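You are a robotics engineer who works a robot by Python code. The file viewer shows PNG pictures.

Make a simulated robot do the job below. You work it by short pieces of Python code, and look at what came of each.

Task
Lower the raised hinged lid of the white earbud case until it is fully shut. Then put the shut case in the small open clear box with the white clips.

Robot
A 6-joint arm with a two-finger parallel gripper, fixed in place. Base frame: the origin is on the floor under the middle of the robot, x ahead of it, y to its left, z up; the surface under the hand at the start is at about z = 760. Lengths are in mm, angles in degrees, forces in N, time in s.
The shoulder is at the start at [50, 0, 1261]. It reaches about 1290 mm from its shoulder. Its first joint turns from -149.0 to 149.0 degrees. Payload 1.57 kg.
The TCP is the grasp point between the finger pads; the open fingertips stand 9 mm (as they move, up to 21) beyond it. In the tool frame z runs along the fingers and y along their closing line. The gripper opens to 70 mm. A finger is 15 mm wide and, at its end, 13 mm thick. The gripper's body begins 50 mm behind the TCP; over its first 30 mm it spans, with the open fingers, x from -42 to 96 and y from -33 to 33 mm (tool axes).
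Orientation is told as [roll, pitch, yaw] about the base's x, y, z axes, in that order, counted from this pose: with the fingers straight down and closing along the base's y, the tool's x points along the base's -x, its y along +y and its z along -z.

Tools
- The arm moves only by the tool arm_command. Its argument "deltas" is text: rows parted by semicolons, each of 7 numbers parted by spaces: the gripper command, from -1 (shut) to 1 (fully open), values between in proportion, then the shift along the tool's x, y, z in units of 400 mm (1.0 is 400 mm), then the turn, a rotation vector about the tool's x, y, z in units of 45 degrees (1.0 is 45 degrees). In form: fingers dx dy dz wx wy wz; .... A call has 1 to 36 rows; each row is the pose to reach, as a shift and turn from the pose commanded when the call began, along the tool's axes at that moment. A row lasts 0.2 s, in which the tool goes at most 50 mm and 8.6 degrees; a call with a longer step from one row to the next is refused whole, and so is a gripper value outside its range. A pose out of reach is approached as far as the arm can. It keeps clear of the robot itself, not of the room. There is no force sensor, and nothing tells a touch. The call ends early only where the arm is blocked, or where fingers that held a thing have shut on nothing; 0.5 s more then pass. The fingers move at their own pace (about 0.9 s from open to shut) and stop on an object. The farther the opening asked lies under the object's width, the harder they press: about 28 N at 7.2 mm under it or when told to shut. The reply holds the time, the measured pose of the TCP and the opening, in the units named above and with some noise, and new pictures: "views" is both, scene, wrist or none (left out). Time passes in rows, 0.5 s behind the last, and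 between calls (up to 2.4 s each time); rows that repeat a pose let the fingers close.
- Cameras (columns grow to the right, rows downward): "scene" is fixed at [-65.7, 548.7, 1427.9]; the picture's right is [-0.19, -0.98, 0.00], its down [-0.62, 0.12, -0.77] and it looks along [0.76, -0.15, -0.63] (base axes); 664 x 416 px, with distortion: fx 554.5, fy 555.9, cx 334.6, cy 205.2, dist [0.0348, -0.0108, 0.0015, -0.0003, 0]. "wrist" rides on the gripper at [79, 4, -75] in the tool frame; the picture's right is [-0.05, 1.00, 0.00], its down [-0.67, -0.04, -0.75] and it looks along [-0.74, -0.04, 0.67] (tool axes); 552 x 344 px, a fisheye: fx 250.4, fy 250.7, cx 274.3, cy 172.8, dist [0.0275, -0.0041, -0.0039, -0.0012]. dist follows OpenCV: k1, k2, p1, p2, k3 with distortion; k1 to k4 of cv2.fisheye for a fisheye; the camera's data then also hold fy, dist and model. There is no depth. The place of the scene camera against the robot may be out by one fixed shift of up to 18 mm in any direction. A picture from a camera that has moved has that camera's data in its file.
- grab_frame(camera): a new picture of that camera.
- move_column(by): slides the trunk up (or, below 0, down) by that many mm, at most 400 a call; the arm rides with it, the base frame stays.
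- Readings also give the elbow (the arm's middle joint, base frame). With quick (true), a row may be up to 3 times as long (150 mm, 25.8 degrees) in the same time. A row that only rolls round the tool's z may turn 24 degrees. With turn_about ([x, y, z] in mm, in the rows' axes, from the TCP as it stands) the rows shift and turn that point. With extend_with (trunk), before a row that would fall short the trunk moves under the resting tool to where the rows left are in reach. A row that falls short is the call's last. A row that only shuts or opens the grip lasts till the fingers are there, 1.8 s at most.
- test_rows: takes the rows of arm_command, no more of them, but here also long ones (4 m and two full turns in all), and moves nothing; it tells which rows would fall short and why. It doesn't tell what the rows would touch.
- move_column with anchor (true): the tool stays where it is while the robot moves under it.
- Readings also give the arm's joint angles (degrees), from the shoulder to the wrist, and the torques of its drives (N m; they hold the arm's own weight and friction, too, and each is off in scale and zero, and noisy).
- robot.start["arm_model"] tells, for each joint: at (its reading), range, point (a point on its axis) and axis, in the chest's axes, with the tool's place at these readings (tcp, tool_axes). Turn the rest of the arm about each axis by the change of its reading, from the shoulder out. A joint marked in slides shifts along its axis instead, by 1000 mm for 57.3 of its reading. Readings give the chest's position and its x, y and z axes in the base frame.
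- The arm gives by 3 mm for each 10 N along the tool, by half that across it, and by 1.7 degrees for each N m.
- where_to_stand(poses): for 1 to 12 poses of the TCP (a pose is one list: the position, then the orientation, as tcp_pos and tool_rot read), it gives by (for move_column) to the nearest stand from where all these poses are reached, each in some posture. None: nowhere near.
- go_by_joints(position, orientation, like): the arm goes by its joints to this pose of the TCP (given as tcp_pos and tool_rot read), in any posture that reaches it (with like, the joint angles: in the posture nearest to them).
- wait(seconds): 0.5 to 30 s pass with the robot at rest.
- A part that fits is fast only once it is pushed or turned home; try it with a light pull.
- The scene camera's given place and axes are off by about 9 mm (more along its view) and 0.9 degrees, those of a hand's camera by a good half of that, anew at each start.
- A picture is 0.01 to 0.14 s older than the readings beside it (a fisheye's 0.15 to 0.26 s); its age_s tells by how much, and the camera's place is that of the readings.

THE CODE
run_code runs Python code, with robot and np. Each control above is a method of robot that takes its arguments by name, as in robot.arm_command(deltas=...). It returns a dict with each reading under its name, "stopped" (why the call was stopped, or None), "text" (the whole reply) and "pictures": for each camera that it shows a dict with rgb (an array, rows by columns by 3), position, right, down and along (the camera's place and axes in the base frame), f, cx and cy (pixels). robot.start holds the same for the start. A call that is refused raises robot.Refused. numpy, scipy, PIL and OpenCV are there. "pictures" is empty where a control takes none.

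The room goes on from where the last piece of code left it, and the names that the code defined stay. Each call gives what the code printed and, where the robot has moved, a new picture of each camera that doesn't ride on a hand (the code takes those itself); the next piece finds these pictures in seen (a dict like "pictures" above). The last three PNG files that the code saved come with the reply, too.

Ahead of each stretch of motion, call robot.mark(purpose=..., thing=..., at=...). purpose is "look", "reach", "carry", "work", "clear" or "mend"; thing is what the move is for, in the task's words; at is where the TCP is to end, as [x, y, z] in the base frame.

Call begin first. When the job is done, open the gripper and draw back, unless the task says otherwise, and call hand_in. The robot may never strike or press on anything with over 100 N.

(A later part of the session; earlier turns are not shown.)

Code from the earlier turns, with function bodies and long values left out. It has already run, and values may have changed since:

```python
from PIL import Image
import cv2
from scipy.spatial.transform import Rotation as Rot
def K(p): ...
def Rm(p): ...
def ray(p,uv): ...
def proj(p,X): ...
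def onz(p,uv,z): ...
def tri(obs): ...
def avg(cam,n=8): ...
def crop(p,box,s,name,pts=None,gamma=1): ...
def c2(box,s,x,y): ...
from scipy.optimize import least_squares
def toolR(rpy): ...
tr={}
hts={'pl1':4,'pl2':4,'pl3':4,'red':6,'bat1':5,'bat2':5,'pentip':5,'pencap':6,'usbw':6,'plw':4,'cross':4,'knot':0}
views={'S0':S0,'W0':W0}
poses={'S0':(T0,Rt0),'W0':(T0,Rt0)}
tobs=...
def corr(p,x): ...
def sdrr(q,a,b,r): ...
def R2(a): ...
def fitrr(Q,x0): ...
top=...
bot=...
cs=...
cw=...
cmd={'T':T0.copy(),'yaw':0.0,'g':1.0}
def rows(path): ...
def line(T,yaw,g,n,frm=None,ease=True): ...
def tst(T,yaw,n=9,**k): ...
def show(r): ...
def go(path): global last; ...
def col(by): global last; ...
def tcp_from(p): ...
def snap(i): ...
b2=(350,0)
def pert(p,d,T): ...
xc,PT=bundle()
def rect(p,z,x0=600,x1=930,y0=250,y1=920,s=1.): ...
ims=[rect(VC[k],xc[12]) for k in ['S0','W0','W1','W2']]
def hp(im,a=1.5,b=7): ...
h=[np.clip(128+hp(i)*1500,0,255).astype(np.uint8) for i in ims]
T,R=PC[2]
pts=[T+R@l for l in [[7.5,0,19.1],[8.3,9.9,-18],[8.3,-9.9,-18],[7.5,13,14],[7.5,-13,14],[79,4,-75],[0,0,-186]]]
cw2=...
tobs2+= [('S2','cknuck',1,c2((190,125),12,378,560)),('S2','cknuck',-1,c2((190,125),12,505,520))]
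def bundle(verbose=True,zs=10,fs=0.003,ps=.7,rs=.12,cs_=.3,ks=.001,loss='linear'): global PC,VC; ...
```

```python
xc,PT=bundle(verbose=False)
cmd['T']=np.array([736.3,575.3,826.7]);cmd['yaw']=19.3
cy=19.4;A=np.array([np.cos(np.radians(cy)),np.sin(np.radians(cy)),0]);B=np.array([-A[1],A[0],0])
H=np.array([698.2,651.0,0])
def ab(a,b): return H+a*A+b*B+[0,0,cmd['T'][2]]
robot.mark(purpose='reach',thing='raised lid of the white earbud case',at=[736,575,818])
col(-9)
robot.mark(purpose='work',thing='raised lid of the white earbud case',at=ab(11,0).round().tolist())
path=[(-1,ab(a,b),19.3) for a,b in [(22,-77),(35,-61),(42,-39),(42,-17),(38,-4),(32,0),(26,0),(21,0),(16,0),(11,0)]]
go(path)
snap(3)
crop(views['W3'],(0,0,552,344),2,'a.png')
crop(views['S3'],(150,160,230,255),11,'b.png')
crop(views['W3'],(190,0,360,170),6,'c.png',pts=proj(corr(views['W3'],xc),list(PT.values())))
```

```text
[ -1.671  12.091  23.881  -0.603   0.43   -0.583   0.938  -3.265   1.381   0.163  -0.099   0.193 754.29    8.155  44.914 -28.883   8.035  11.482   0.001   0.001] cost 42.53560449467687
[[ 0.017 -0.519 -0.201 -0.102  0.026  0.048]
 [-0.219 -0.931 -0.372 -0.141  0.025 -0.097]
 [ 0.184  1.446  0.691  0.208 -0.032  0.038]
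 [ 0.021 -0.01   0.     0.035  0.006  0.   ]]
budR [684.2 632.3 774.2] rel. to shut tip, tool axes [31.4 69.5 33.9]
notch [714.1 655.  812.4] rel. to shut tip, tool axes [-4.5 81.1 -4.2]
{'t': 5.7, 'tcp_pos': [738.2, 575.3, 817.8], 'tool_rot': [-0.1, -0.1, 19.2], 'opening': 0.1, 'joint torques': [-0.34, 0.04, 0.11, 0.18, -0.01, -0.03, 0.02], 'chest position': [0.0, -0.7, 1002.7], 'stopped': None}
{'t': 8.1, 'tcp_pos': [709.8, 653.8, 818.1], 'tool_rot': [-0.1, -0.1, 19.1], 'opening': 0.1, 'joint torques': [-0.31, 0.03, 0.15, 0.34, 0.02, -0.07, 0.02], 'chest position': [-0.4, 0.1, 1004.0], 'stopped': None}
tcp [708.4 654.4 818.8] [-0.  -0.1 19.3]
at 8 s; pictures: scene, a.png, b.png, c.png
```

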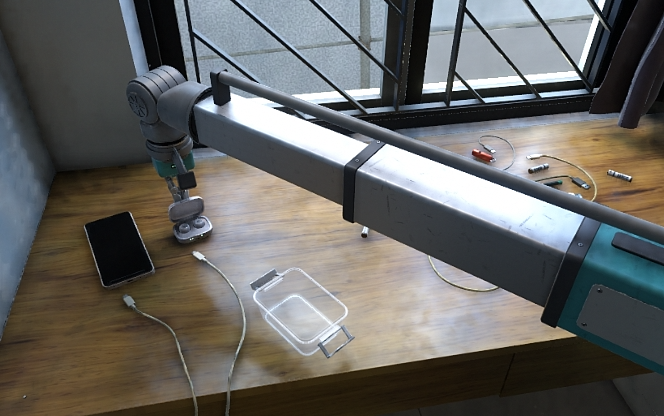

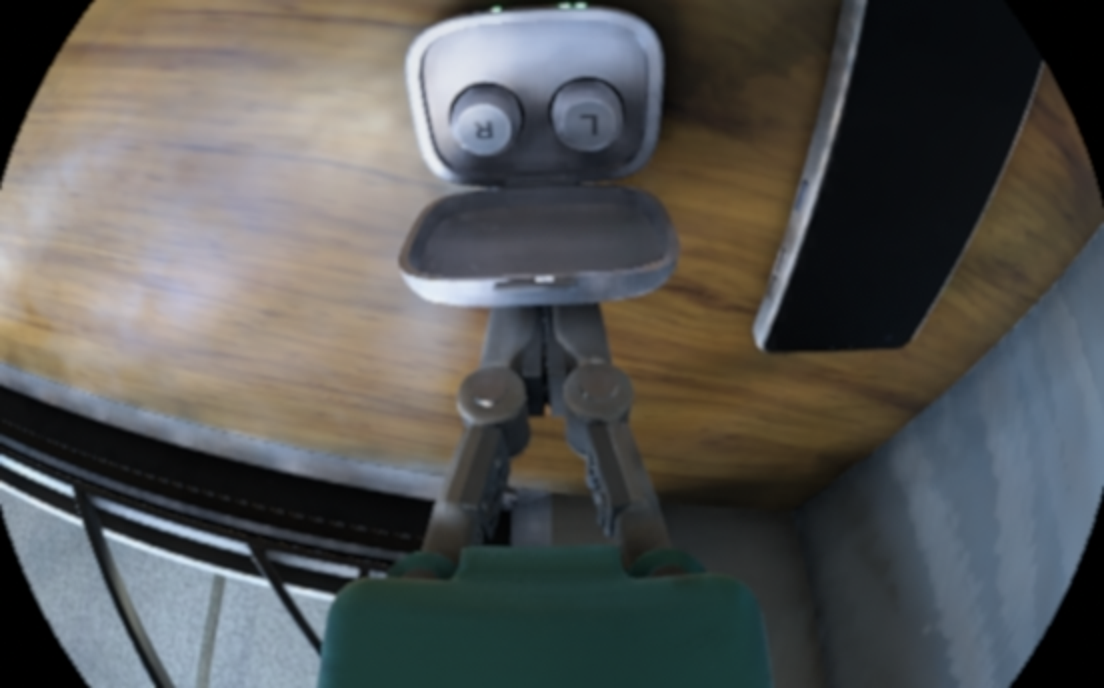

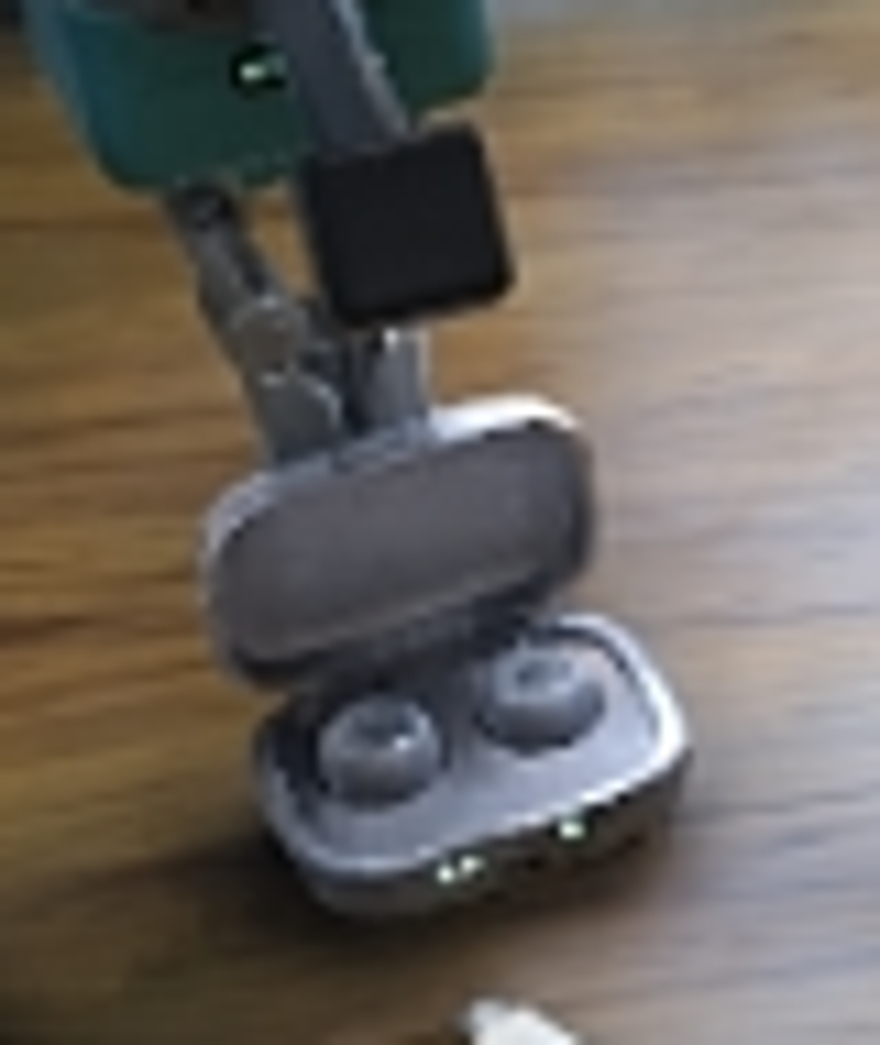

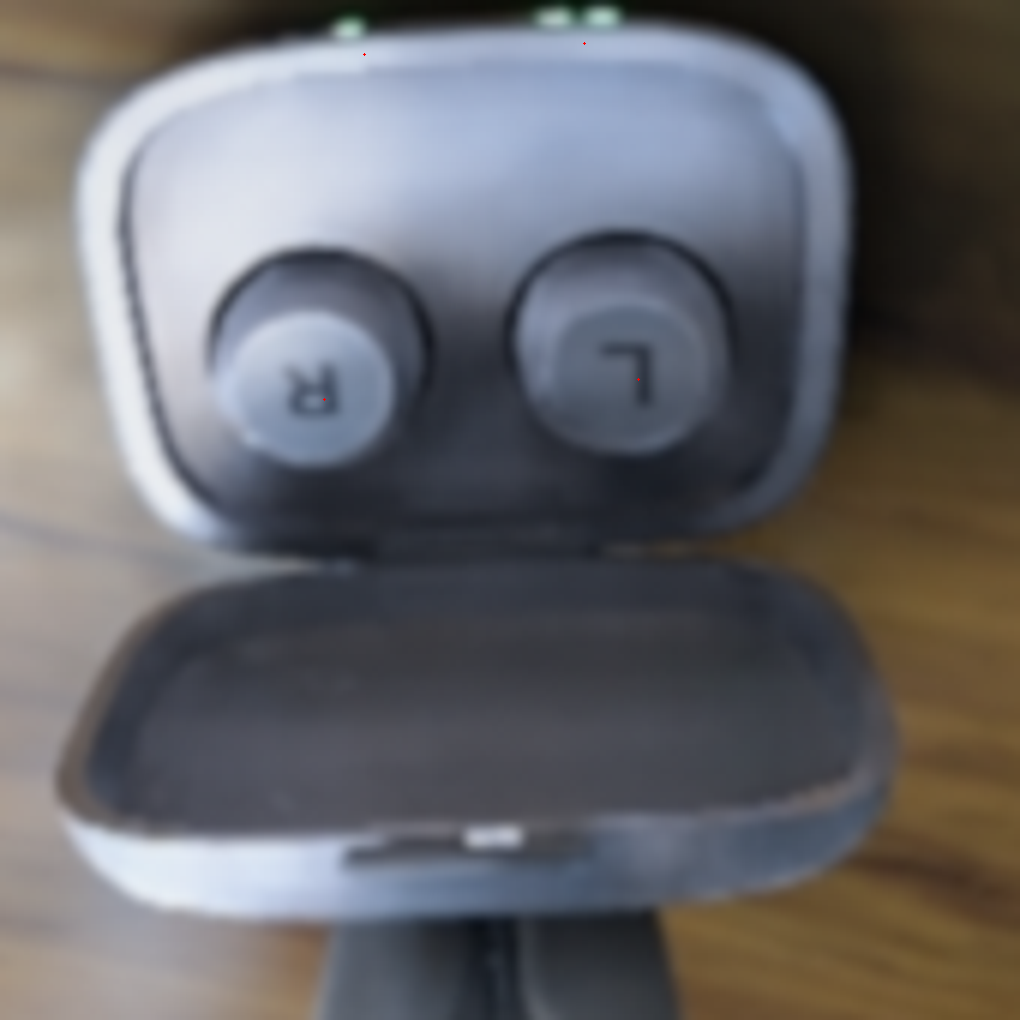

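```python
box=(176,229,216,246)
g=lambda k:views[k]['rgb'][box[1]:box[3],box[0]:box[2]].mean(2).astype(np.float32)
print([np.round(cv2.findTransformECC(g('S0'),g(k),np.eye(2,3,dtype=np.float32),cv2.MOTION_TRANSLATION)[1][:,2],2).tolist() for k in ('S1','S2','S3')])
crop(views['W3'],(340,0,540,200),5,'a.png',gamma=.6)
crop(views['W2'],(400,0,552,200),5,'b.png',gamma=.6)
crop(views['W3'],(330,200,470,290),6,'c.png',gamma=.5)
```

```text
[[0.009999999776482582, -0.0], [-0.10000000149011612, 0.25999999046325684], [0.009999999776482582, 0.6499999761581421]]
at 8 s; pictures: a.png, b.png, c.png
```

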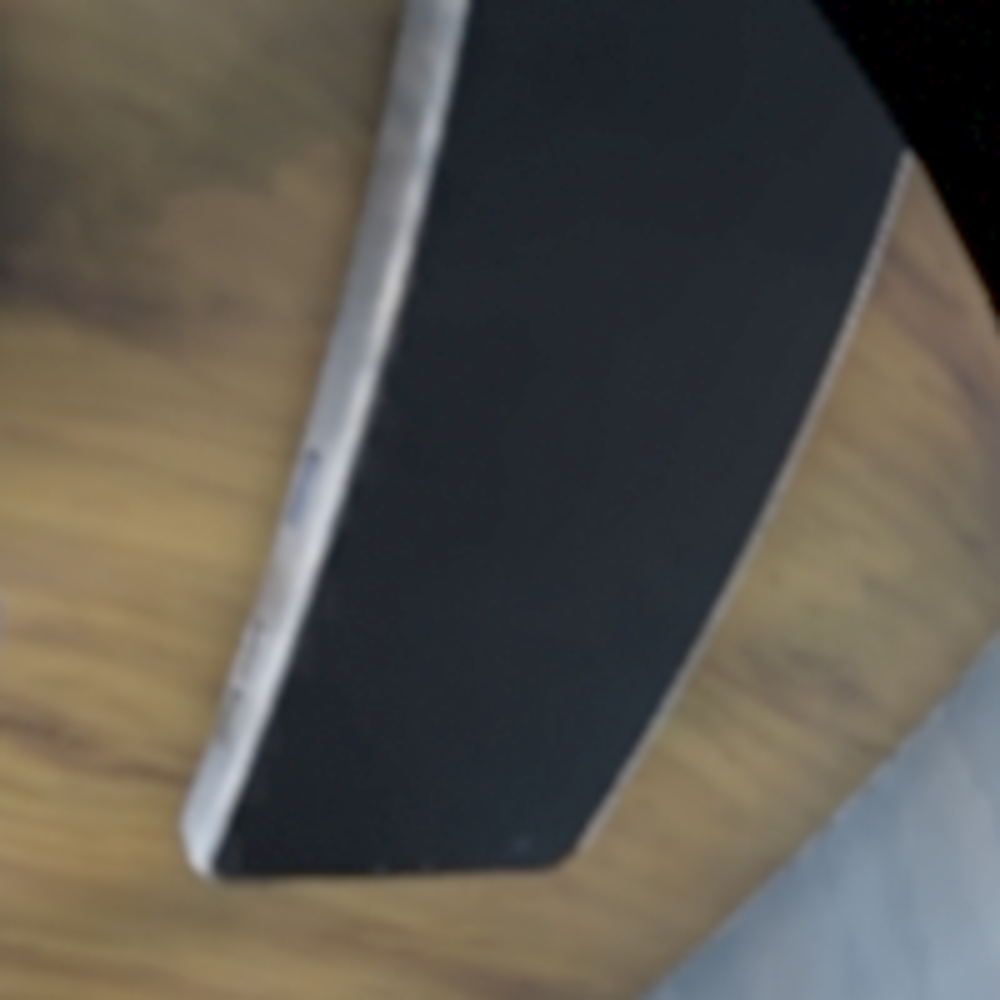

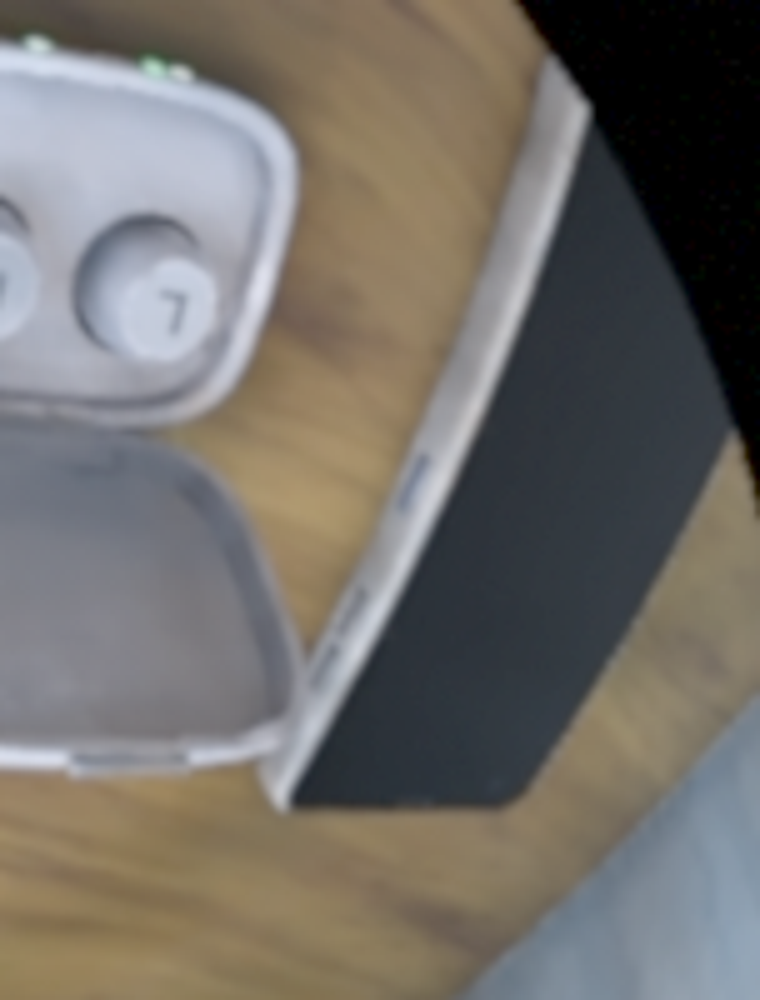

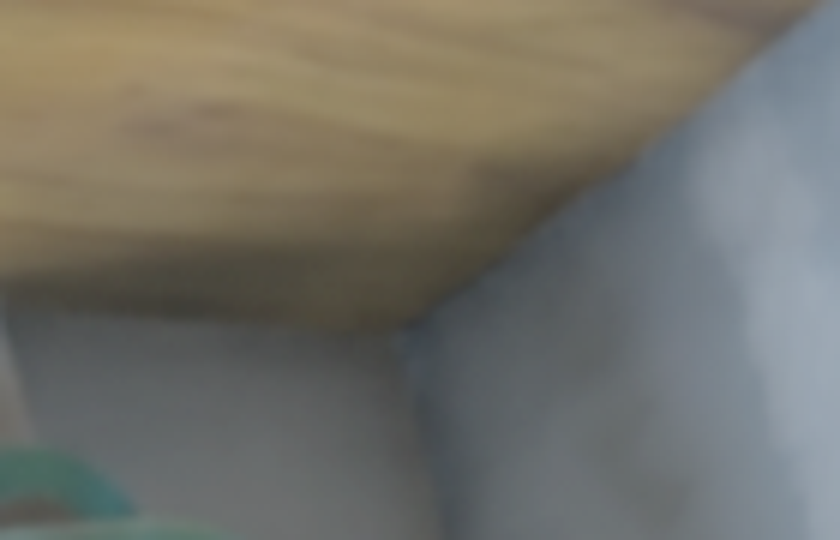

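```python
tr['ph1']['W3']=c2((340,0),5,215,876);tr['ph2']['W3']=c2((340,0),5,568,862)
tr['btn']={'W3':c2((340,0),5,304,487),'W2':c2((400,0),5,414,481)}
tr['cam']={'W3':c2((340,0),5,521,844),'W2':c2((410,120),7,625,257),'W1':c2((280,0),7,918,381)}
tr['corner']['W3']=c2((330,200),6,398,332)
tobs2+=[('S3','cknuck',1,c2((150,160),11,268,330))]
xc,PT=bundle()
b4=(190,0)
o3={'budL':(633,372),'budR':(312,390),'ledL':(578,17),'ledR':(350,29)}
for n,u in o3.items():
    X,e=tri([(VC['W2'],tr[n]['W2']),(VC['W3'],c2(b4,6,*u))]);print(n,PT[n],X,e)
cw3=[c2(b4,6,*u) for u in [(300,40),(450,27),(650,25),(770,55),(835,130),(850,230),(842,360),(815,460),(750,523),(650,541),(200,540),(140,490),(105,400),(82,280),(85,160),(140,90)]]
for z in (765,767,769,771):
    print(z,'S',fitrr(onz(VC['S0'],cs,z),[675,643,18,46,60,12])[0],'W2',fitrr(onz(VC['W2'],cw2,z),[675,643,18,46,60,12])[0],'W3',fitrr(onz(VC['W3'],cw3,z),[675,643,18,46,60,12]))
X,e=tri([(VC['W3'],c2(b4,6,465,838)),(VC['S3'],c2((150,160),11,378,462))]);print('notch now',X,e,(X-H)@A)
T,R=PC[3];print(T,(T-H)@A)
# where the lid's outline meets the finger's face
d=ray(VC['W3'],c2(b4,6,490,918))[0];c=VC['W3']['position'];dl=R.T@d;cl=R.T@(c-T)
for zz in (0,2,4,6): print(zz,cl+dl*(zz-cl[2])/dl[2])
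print(R.T@(X-T))
```

```text
W0 [('notch', array([-0.7, -0.6]))]
S0 [('notch', array([-0.3,  0.8]))]
W2 [('notch', array([0.1, 0.6])), ('corner', array([0.6, 0.2])), ('ph2', array([ 0.6, -0.4]))]
W1 [('ph1', array([-0.4, -0.6])), ('ph2', array([0.2, 0.7]))]
W3 [('ph2', array([-0.7,  0. ]))]
W0 tip -1 [ 1.1 -0.4]
W2 cknuck -1 [-0.9 -1.1]
W2 cknuck 1 [ 0.4 -1.5]
S2 ctip 0 [-0.6 -1.6]
S2 cknuck 1 [-0.1 -1.5]
S2 cknuck -1 [ 0.4 -1.6]
[ -1.091  11.382  25.08   -0.613   0.379  -0.572   0.859  -3.038   1.511   0.296  -0.058   0.228 756.086   8.019  44.942 -28.827   8.053  11.467   0.001  -0.   ] cost 51.16402918669665
[[ 0.15  -0.394 -0.164 -0.093  0.008  0.04 ]
 [-0.22  -0.976 -0.188 -0.116  0.016 -0.074]
 [-0.314  1.509  1.495  0.324 -0.029  0.065]
 [ 0.362 -0.139 -1.034 -0.148  0.036 -0.046]
 [ 0.017 -0.005  0.     0.024  0.006 -0.   ]]
budR [683.4 632.1 775.8] rel. to shut tip, tool axes [ 31.3 -12.5  22.5]
notch [713.3 654.7 813.8] rel. to shut tip, tool axes [ -4.4  -1.1 -15.6]
budL [674.8 656.3 775.5] [674.4 655.2 776.5] [array([ 0. , -0.6]), array([0.1, 0.7])]
budR [683.4 632.1 775.8] [682.7 631.2 776.9] [array([-0. , -0.9]), array([0.1, 1. ])]
ledL [651.  644.6 766.7] [650.2 643.5 767.9] [array([ 0.1, -1.5]), array([0.1, 1.8])]
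ledR [656.4 628.3 766.9] [655.7 627.2 768.4] [array([ 0.1, -1.6]), array([0.2, 1.9])]
765 S [681.5 643.3  20.4  44.9  61.1  12. ] W2 [676.1 646.9  19.2  47.1  63.1  14. ] W3 (array([676.7, 641.7,  18.9,  48.4,  64.9,  15.8]), np.float64(0.3430733900270937))
767 S [679.2 643.   20.4  44.8  61.   12. ] W2 [675.9 645.5  19.2  46.4  62.1  13.8] W3 (array([675.9, 641.6,  18.9,  47.6,  63.9,  15.5]), np.float64(0.3375709811687777))
769 S [676.9 642.7  20.4  44.6  60.8  11.9] W2 [675.6 644.1  19.2  45.7  61.2  13.6] W3 (array([675.2, 641.4,  18.9,  46.9,  62.9,  15.3]), np.float64(0.3320683080044482))
771 S [674.6 642.4  20.4  44.5  60.6  11.9] W2 [675.3 642.8  19.2  45.   60.3  13.4] W3 (array([674.5, 641.3,  18.9,  46.1,  61.8,  15. ]), np.float64(0.3265657520237575))
notch now [700.8 649.9 805.8] [array([1.4, 0.6]), array([0.4, 0. ])] 2.1046123623329938
[708.7 654.3 817.7] 11.028142703279132
0 [12.4 -0.   0. ]
2 [10.5 -0.1  2. ]
4 [ 8.7 -0.3  4. ]
6 [ 6.8 -0.4  6. ]
[ 8.9 -1.6 12. ]
at 8 s; pictures: none, as the robot has not moved
```

```python
robot.mark(purpose='work',thing='lid of the white earbud case',at=ab(-23.5,-1).round().tolist())
go([(-1,ab(a,b),19.3) for a,b in zip(np.linspace(11,-23.5,9)[1:],np.linspace(0,-1,9)[1:])])
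snap(4)
crop(views['W4'],(0,0,552,344),2,'a.png')
crop(views['S4'],(150,170,230,265),11,'b.png')
crop(views['W4'],(180,40,370,190),6,'c.png',pts=proj(corr(views['W4'],xc),list(PT.values())))
```

```text
{'t': 10.2, 'tcp_pos': [677.6, 642.8, 817.8], 'tool_rot': [-0.1, -0.1, 19.3], 'opening': 0.1, 'joint torques': [0.16, 0.0, -0.48, -0.34, 0.02, -0.08, -0.01], 'chest position': [-0.4, 0.1, 1004.0], 'stopped': None}
tcp [678.2 641.7 818.6] [-0.1 -0.2 19.1]
at 10 s; pictures: scene, a.png, b.png, c.png
```

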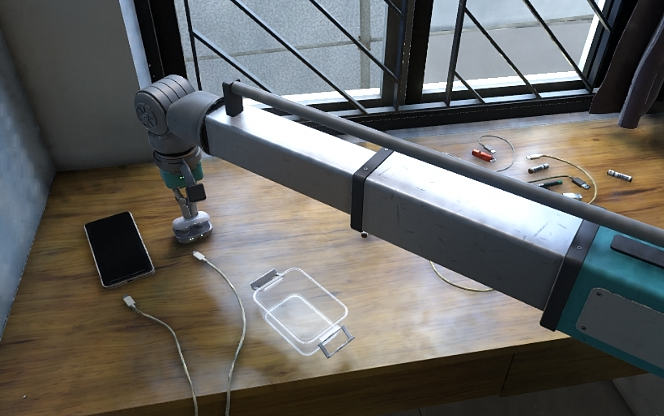

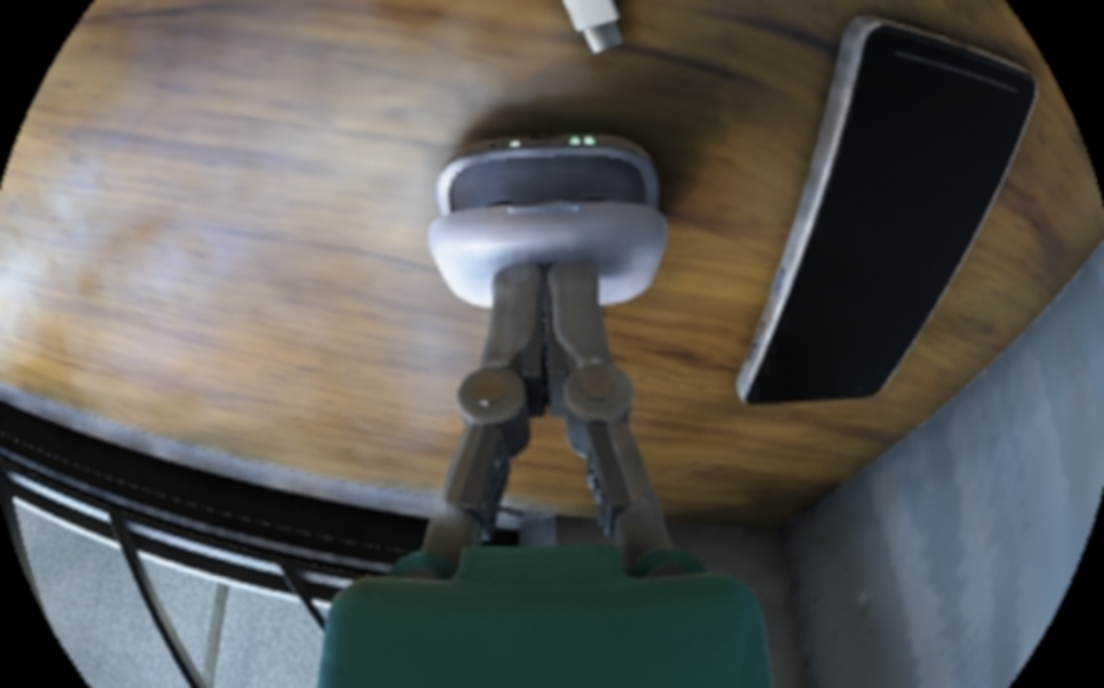

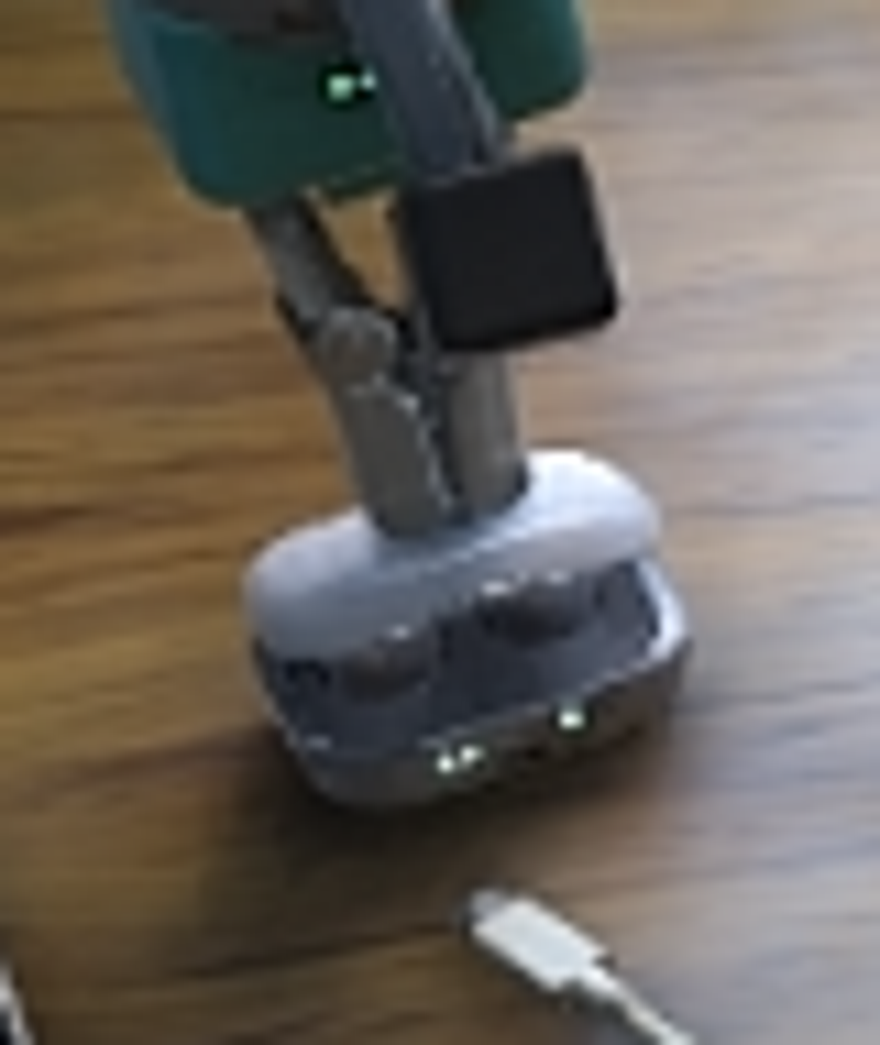

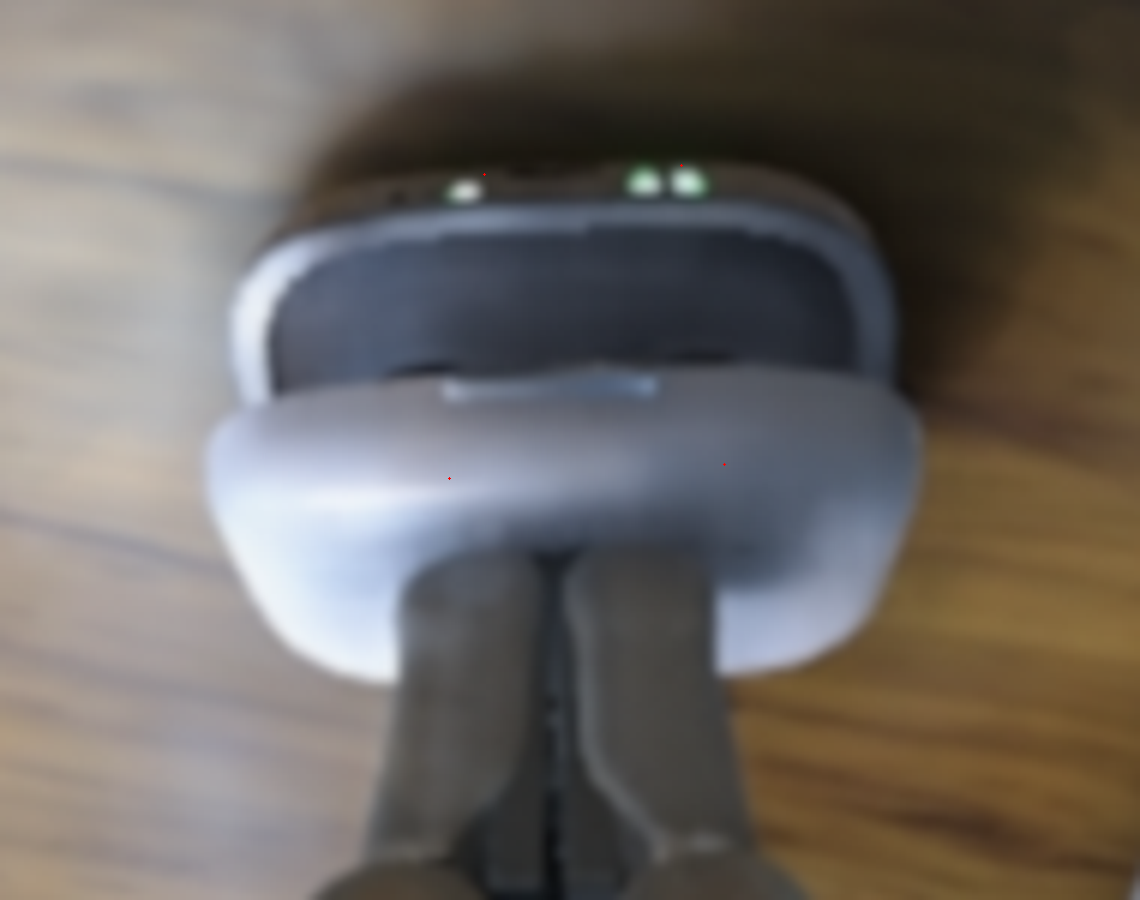

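```python
crop(views['W4'],(350,0,540,210),5,'a.png',gamma=.6)
crop(views['W4'],(260,0,330,40),12,'b.png',gamma=.8)
def tl(k):
    T,R=poses[k];p=corr(views[k],xc);q=dict(p);q['position']=R.T@(p['position']-T);q['right'],q['down'],q['along']=(R.T@Rm(p)).T;return q
L4=tl('W4');b5=(180,40)
for zz in (45,46.7,48):
    rim=onz(L4,[c2(b5,6,*u) for u in [(560,205),(230,330),(897,320)]],zz);print(zz,rim)
    hx=rim[0,0]-47.3
    d=ray(L4,c2(b5,6,550,372))[0];c=L4['position']
    ts=np.linspace(90,125,3000);Q=c+ts[:,None]*d;i=np.argmin(np.abs(np.hypot(Q[:,0]-hx,Q[:,2]-zz)-47.3))
    th=np.arctan2(zz-Q[i,2],Q[i,0]-hx);h=zz-20;u=7.5-hx;t=h*np.cos(th)-u*np.sin(th)
    print('theta',np.degrees(th),'u',u,'h',h,'t',t,'drop',h-t)
```

```text
45 [[ 24.7   1.3  45. ]
 [ 14.9 -28.9  45. ]
 [ 12.5  30.5  45. ]]
theta 24.8845155645113 u 30.070597146938788 h 25 t 10.025517616800169 drop 14.974482383199831
46.7 [[ 23.9   1.2  46.7]
 [ 13.9 -29.4  46.7]
 [ 11.5  30.9  46.7]]
theta 25.17977706774177 u 30.87281440834989 h 26.700000000000003 t 11.027748778599348 drop 15.672251221400655
48 [[ 23.3   1.2  48. ]
 [ 13.2 -29.7  48. ]
 [ 10.8  31.2  48. ]]
theta 25.405140676644773 u 31.486274667076025 h 28 t 11.78418922850455 drop 16.21581077149545
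at 10 s; pictures: a.png, b.png
```

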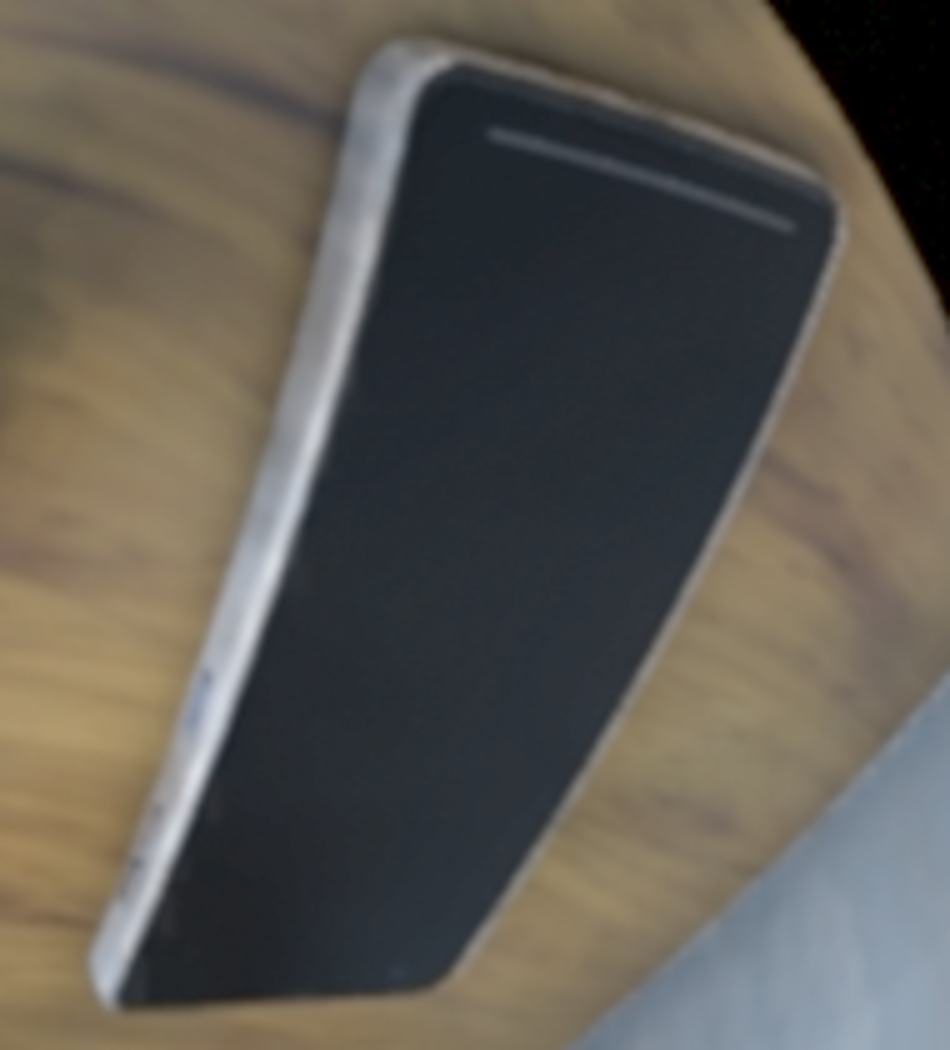

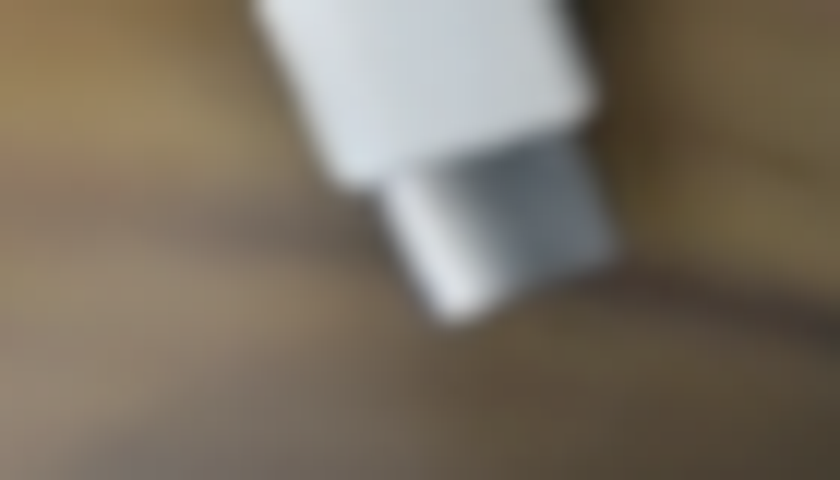

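```python
robot.mark(purpose='work',thing='lid of the white earbud case',at=(cmd['T']-[0,0,17.5]).round().tolist())
r=col(-17.5);print(r['text'])
snap(5)
crop(views['W5'],(0,0,552,344),2,'a.png')
crop(views['S5'],(150,170,230,265),11,'b.png',gamma=.7)
crop(views['W5'],(180,40,370,190),6,'c.png',gamma=.7)
```

```text
{'t': 10.9, 'tcp_pos': [677.9, 641.9, 803.2], 'tool_rot': [-0.1, -0.4, 19.2], 'opening': 0.1, 'joint torques': [-0.27, 0.0, -3.41, -3.41, 0.14, -0.73, -0.01], 'chest position': [-2.8, -1.8, 986.3], 'stopped': None}
t: 10.9
tcp_pos: [677.9, 641.9, 803.2]
tool_rot: [-0.1, -0.4, 19.2]
opening: 0.1
joint angles: [-45.6, 0.0, 11.8, 12.1, -0.2, -89.8, 26.4]
joint torques: [-0.27, 0.0, -3.41, -3.41, 0.14, -0.73, -0.01]
elbow: [609.9, 571.5, 987.2]
trunk travel left (down, up): [-482.0, 488.0]
chest position: [-2.8, -1.8, 986.3]
chest axes: [[1.0, -0.0001, 0.0016], [0.0001, 1.0, 0.0014], [-0.0016, -0.0014, 1.0]]
tcp [677.4 641.1 802.9] [ 0.  -0.3 19.1]
at 11 s; pictures: scene, a.png, b.png, c.png
```

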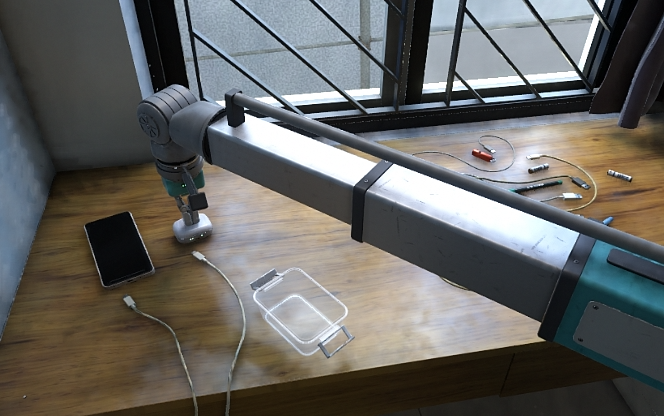

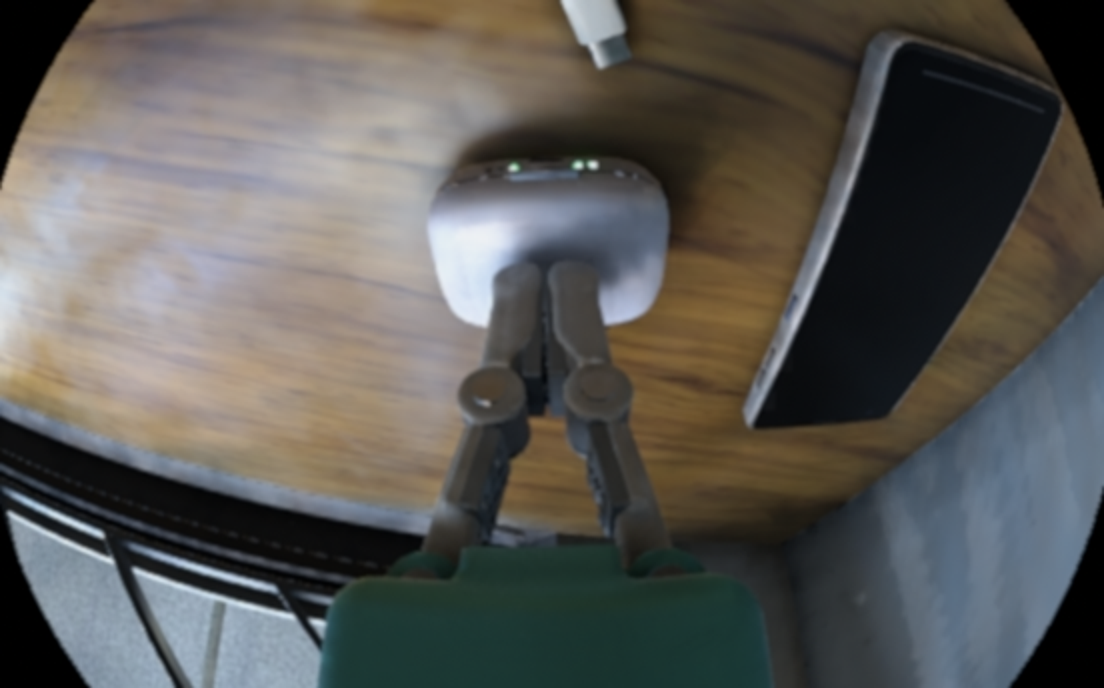

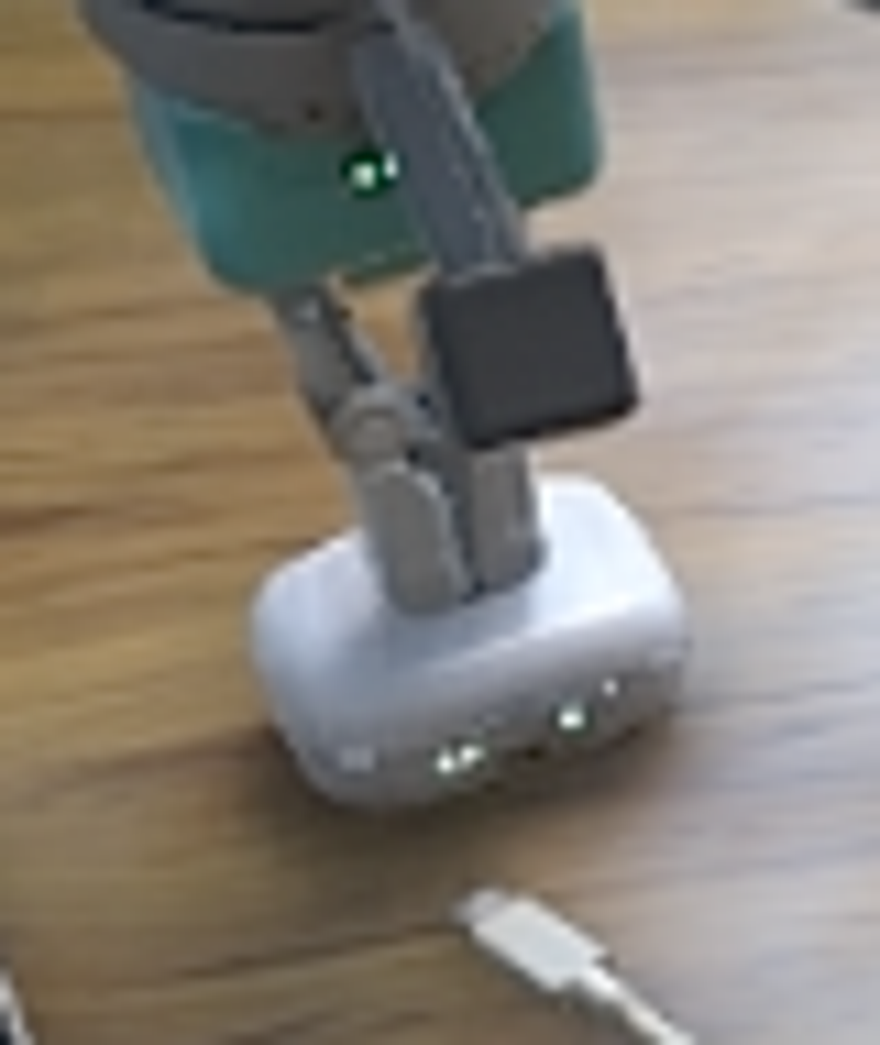

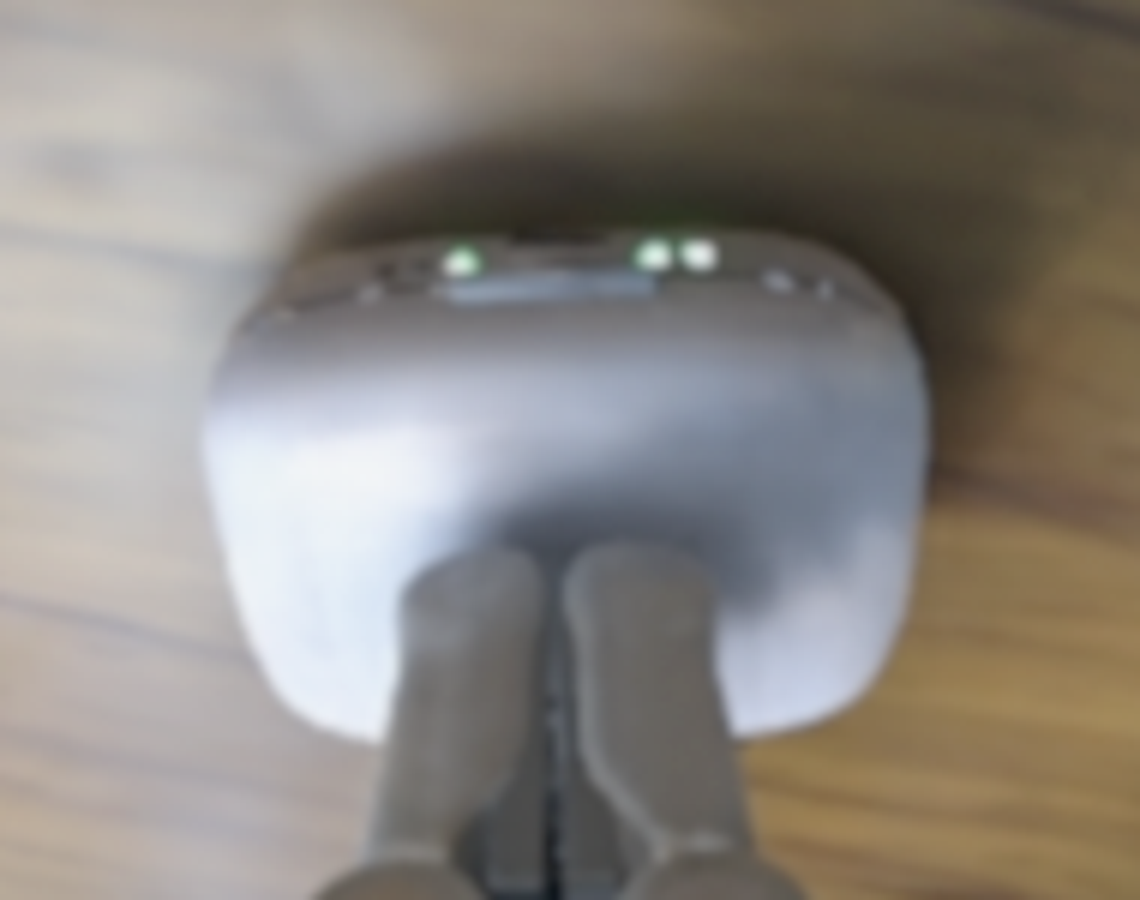

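```python
robot.mark(purpose='reach',thing='shut white earbud case',at=[676,642,775])
col(9)
go([(1,ab(-24.3,-0.4),19.2)])
snap(6)
crop(views['W6'],(0,0,552,344),2,'a.png')
crop(views['S6'],(150,170,230,265),11,'b.png',gamma=.7)
crop(views['W6'],(160,40,390,200),5,'c.png',gamma=.7)
```

```text
{'t': 11.7, 'tcp_pos': [677.6, 641.3, 809.3], 'tool_rot': [-0.2, 0.0, 19.3], 'opening': 0.1, 'joint torques': [-0.22, 0.01, -0.09, 0.24, 0.0, -0.06, 0.0], 'chest position': [0.7, -0.7, 995.2], 'stopped': None}
{'t': 12.8, 'tcp_pos': [676.3, 641.5, 810.1], 'tool_rot': [-0.3, 0.0, 19.3], 'opening': 67.5, 'joint torques': [0.33, 0.0, 0.19, 0.22, 0.0, -0.03, -0.02], 'chest position': [0.6, -0.7, 995.3], 'stopped': None}
tcp [675.3 641.9 808.9] [-0.1 -0.  19.1]
at 13 s; pictures: scene, a.png, b.png, c.png
```

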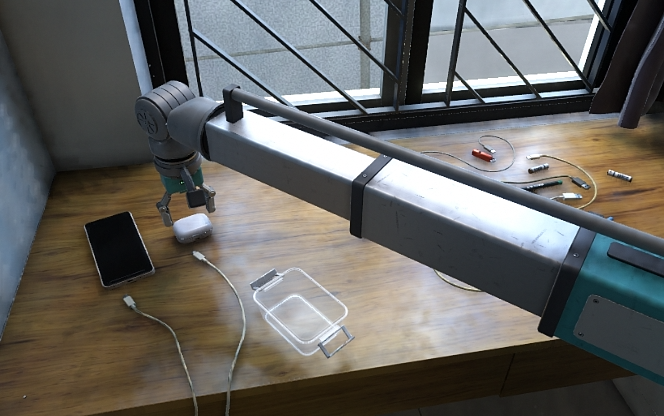

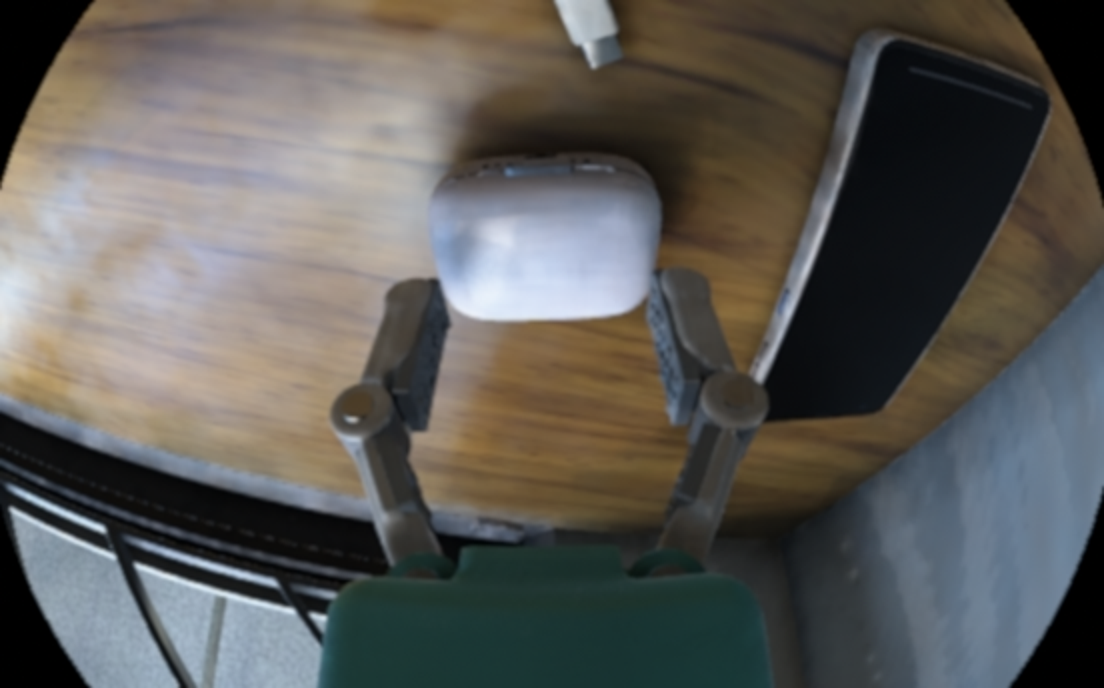

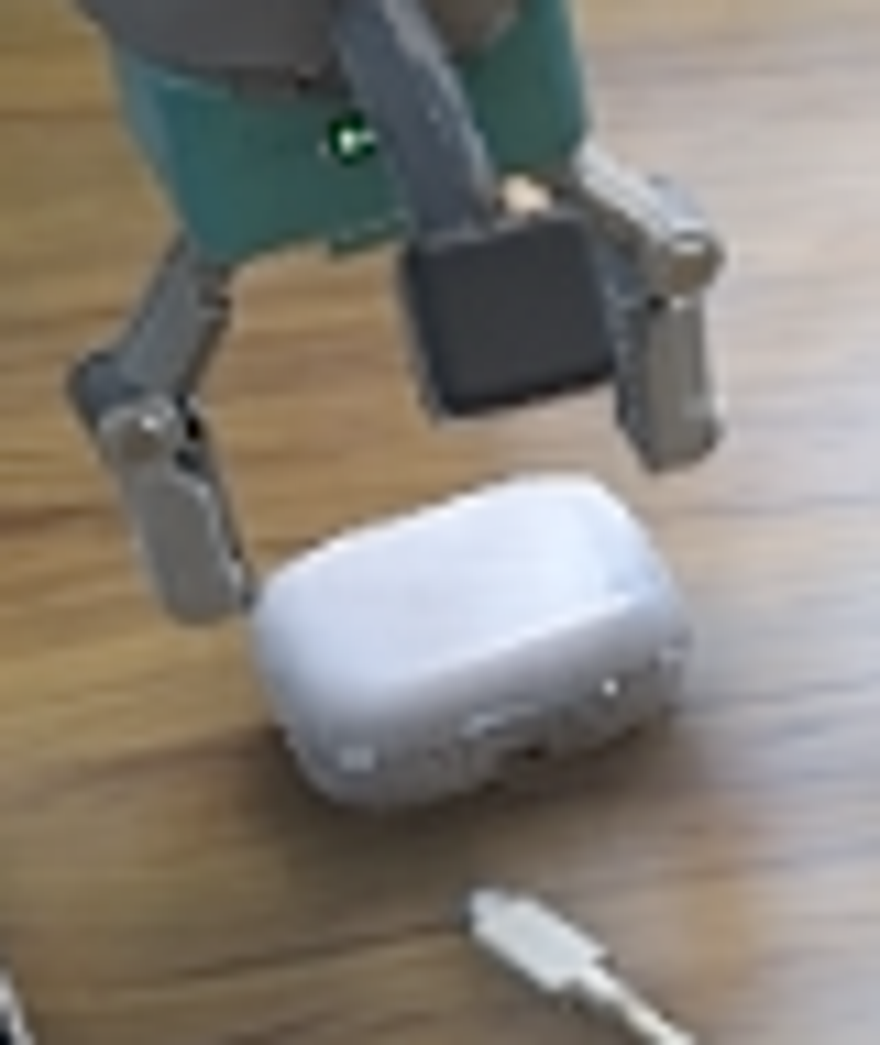

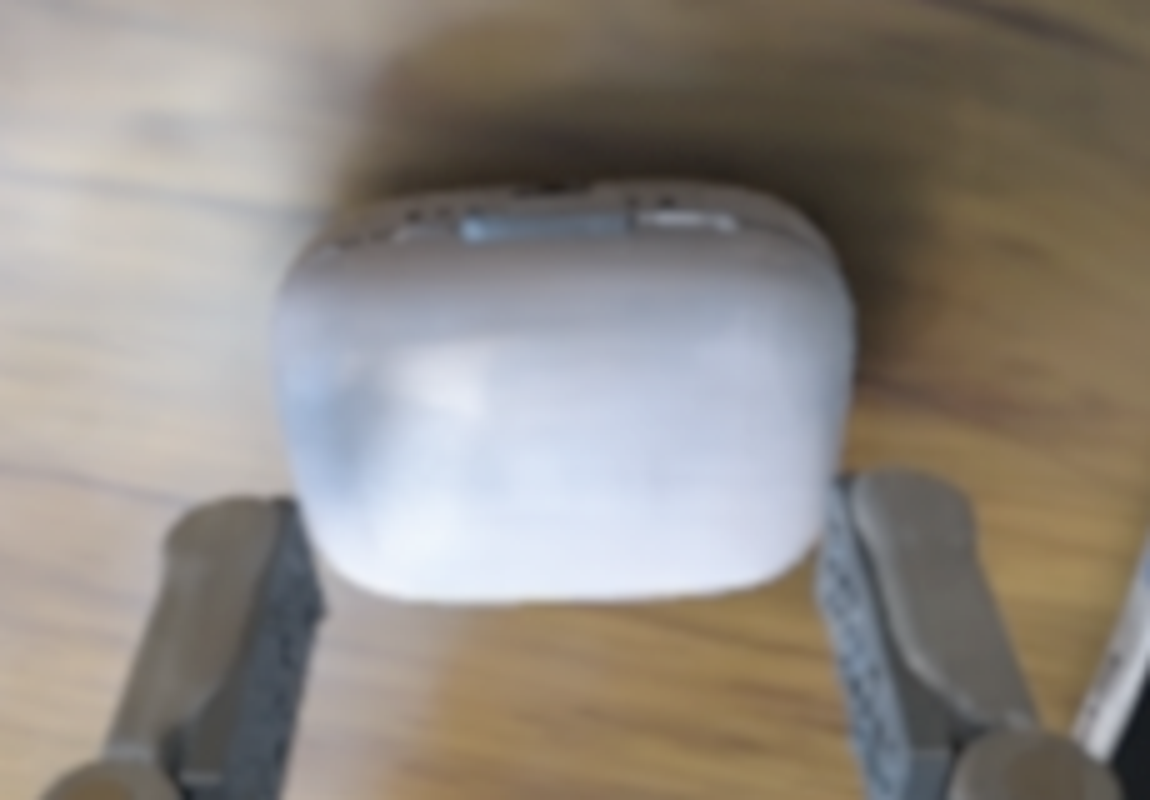

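```python
L6=tl('W6');b6=(160,40)
print(onz(L6,[c2(b6,5,*u) for u in [(272,330),(856,330),(545,217)]],809.5-772))
b7=(350,0)
tr['ph1']['W4']=c2(b7,5,120,1003);tr['ph2']['W4']=c2(b7,5,440,986);tr['btn']['W4']=c2(b7,5,199,704);tr['cam']['W4']=c2(b7,5,397,973)
tr['barR']={'W4':c2(b7,5,490,133),'S0':c2((40,130),6,628,838)}
tr['barL']={'W4':c2(b7,5,793,228),'S0':c2((40,130),6,418,910)}
tr['plug']={'W4':c2((260,0),12,470,160),'S0':c2((150,170),11,496,915)};hts['plug']=5.5
tobs2+=[('S6','knuck',1,c2((150,170),11,143,430)),('S6','knuck',-1,c2((150,170),11,686,262)),
        ('S4','cknuck',1,c2((150,170),11,355,342)),('S4','ctip',0,c2((150,170),11,458,520)),
        ('S5','cknuck',1,c2((150,170),11,375,422)),('S5','ctip',0,c2((150,170),11,476,596))]
xc,PT=bundle()
for n in ['plug','barR','barL','ph1','ph2']: print(n,PT[n])
zd=xc[12]
print('bot',fitrr(onz(VC['S0'],bot,zd+2),[452,491,30,100,70,10]))
for h in (43,46,49): print('rim',h,fitrr(onz(VC['S0'],top,zd+h),[452,491,30,100,70,10]))
crop(views['S6'],(240,255,365,370),9,'a.png')
```

```text
[[ 12.7 -30.1  37.5]
 [  9.2  30.4  37.5]
 [ 23.4  -0.9  37.5]]
W0 [('notch', array([-0.7, -0.7]))]
S0 [('notch', array([-0.4,  0.9]))]
W2 [('notch', array([0.1, 0.7])), ('corner', array([0.6, 0.1]))]
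W1 [('ph1', array([-0.4, -0.6])), ('ph2', array([0.1, 0.8]))]
W3 [('ph2', array([-0.7,  0.2]))]
W4 [('btn', array([-0.2, -0.7]))]
S0 knuck 1 [0.9 0.3]
S0 knuck -1 [-0.9  0.2]
W0 tip -1 [ 0.9 -0.5]
W2 cknuck -1 [ 0.4 -0.9]
W2 cknuck 1 [-1.  -1.2]
S2 ctip 0 [-0.8 -1.5]
S2 cknuck 1 [ 0.3 -1.5]
S2 cknuck -1 [ 0.1 -1.3]
S6 knuck 1 [-2.5  0.2]
S6 knuck -1 [ 2.2 -1.9]
[ -0.225  11.428  27.271  -0.542   0.317  -0.517   0.842  -3.056   1.789   0.264  -0.067   0.321 757.465   8.881  44.317 -29.228   8.054  11.075   0.001  -0.   ] cost 80.38319728803823
[[ 0.212 -0.34  -0.012 -0.099  0.006  0.048]
 [-0.05  -1.229 -0.213 -0.15  -0.023 -0.088]
 [ 0.108  1.356  2.134  0.372 -0.008  0.027]
 [ 1.31  -0.025 -0.619 -0.111  0.019 -0.092]
 [-1.149  0.199 -0.362 -0.034  0.048  0.072]
 [ 0.064  0.19   0.123 -0.     0.005 -0.002]
 [-0.521 -0.148 -0.945  0.016 -0.008  0.005]
 [ 0.011 -0.002  0.     0.005 -0.043 -0.   ]]
budR [684.  631.7 777.2] rel. to shut tip, tool axes [ -5.3 -12.5  11.6]
notch [713.9 654.2 814.9] rel. to shut tip, tool axes [-41.  -1. -26.]
plug [622.1 638.9 762.8]
barR [594.2 714.3 767.2]
barL [577.9 764.1 767.8]
ph1 [742.  752.5 767.6]
ph2 [720.5 819.2 767.1]
bot (array([452. , 490.8,  33. ,  97.2,  63.9,  12. ]), np.float64(0.6731371587794932))
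rim 43 (array([454.9, 490.4,  32.7, 118.7,  83.5,  14.7]), np.float64(0.9309966067031663))
rim 46 (array([452.4, 490.7,  32.7, 118.1,  83.1,  14.6]), np.float64(0.9263518665226105))
rim 49 (array([449.8, 490.9,  32.7, 117.5,  82.6,  14.5]), np.float64(0.9217071516114963))
at 13 s; pictures: a.png
```

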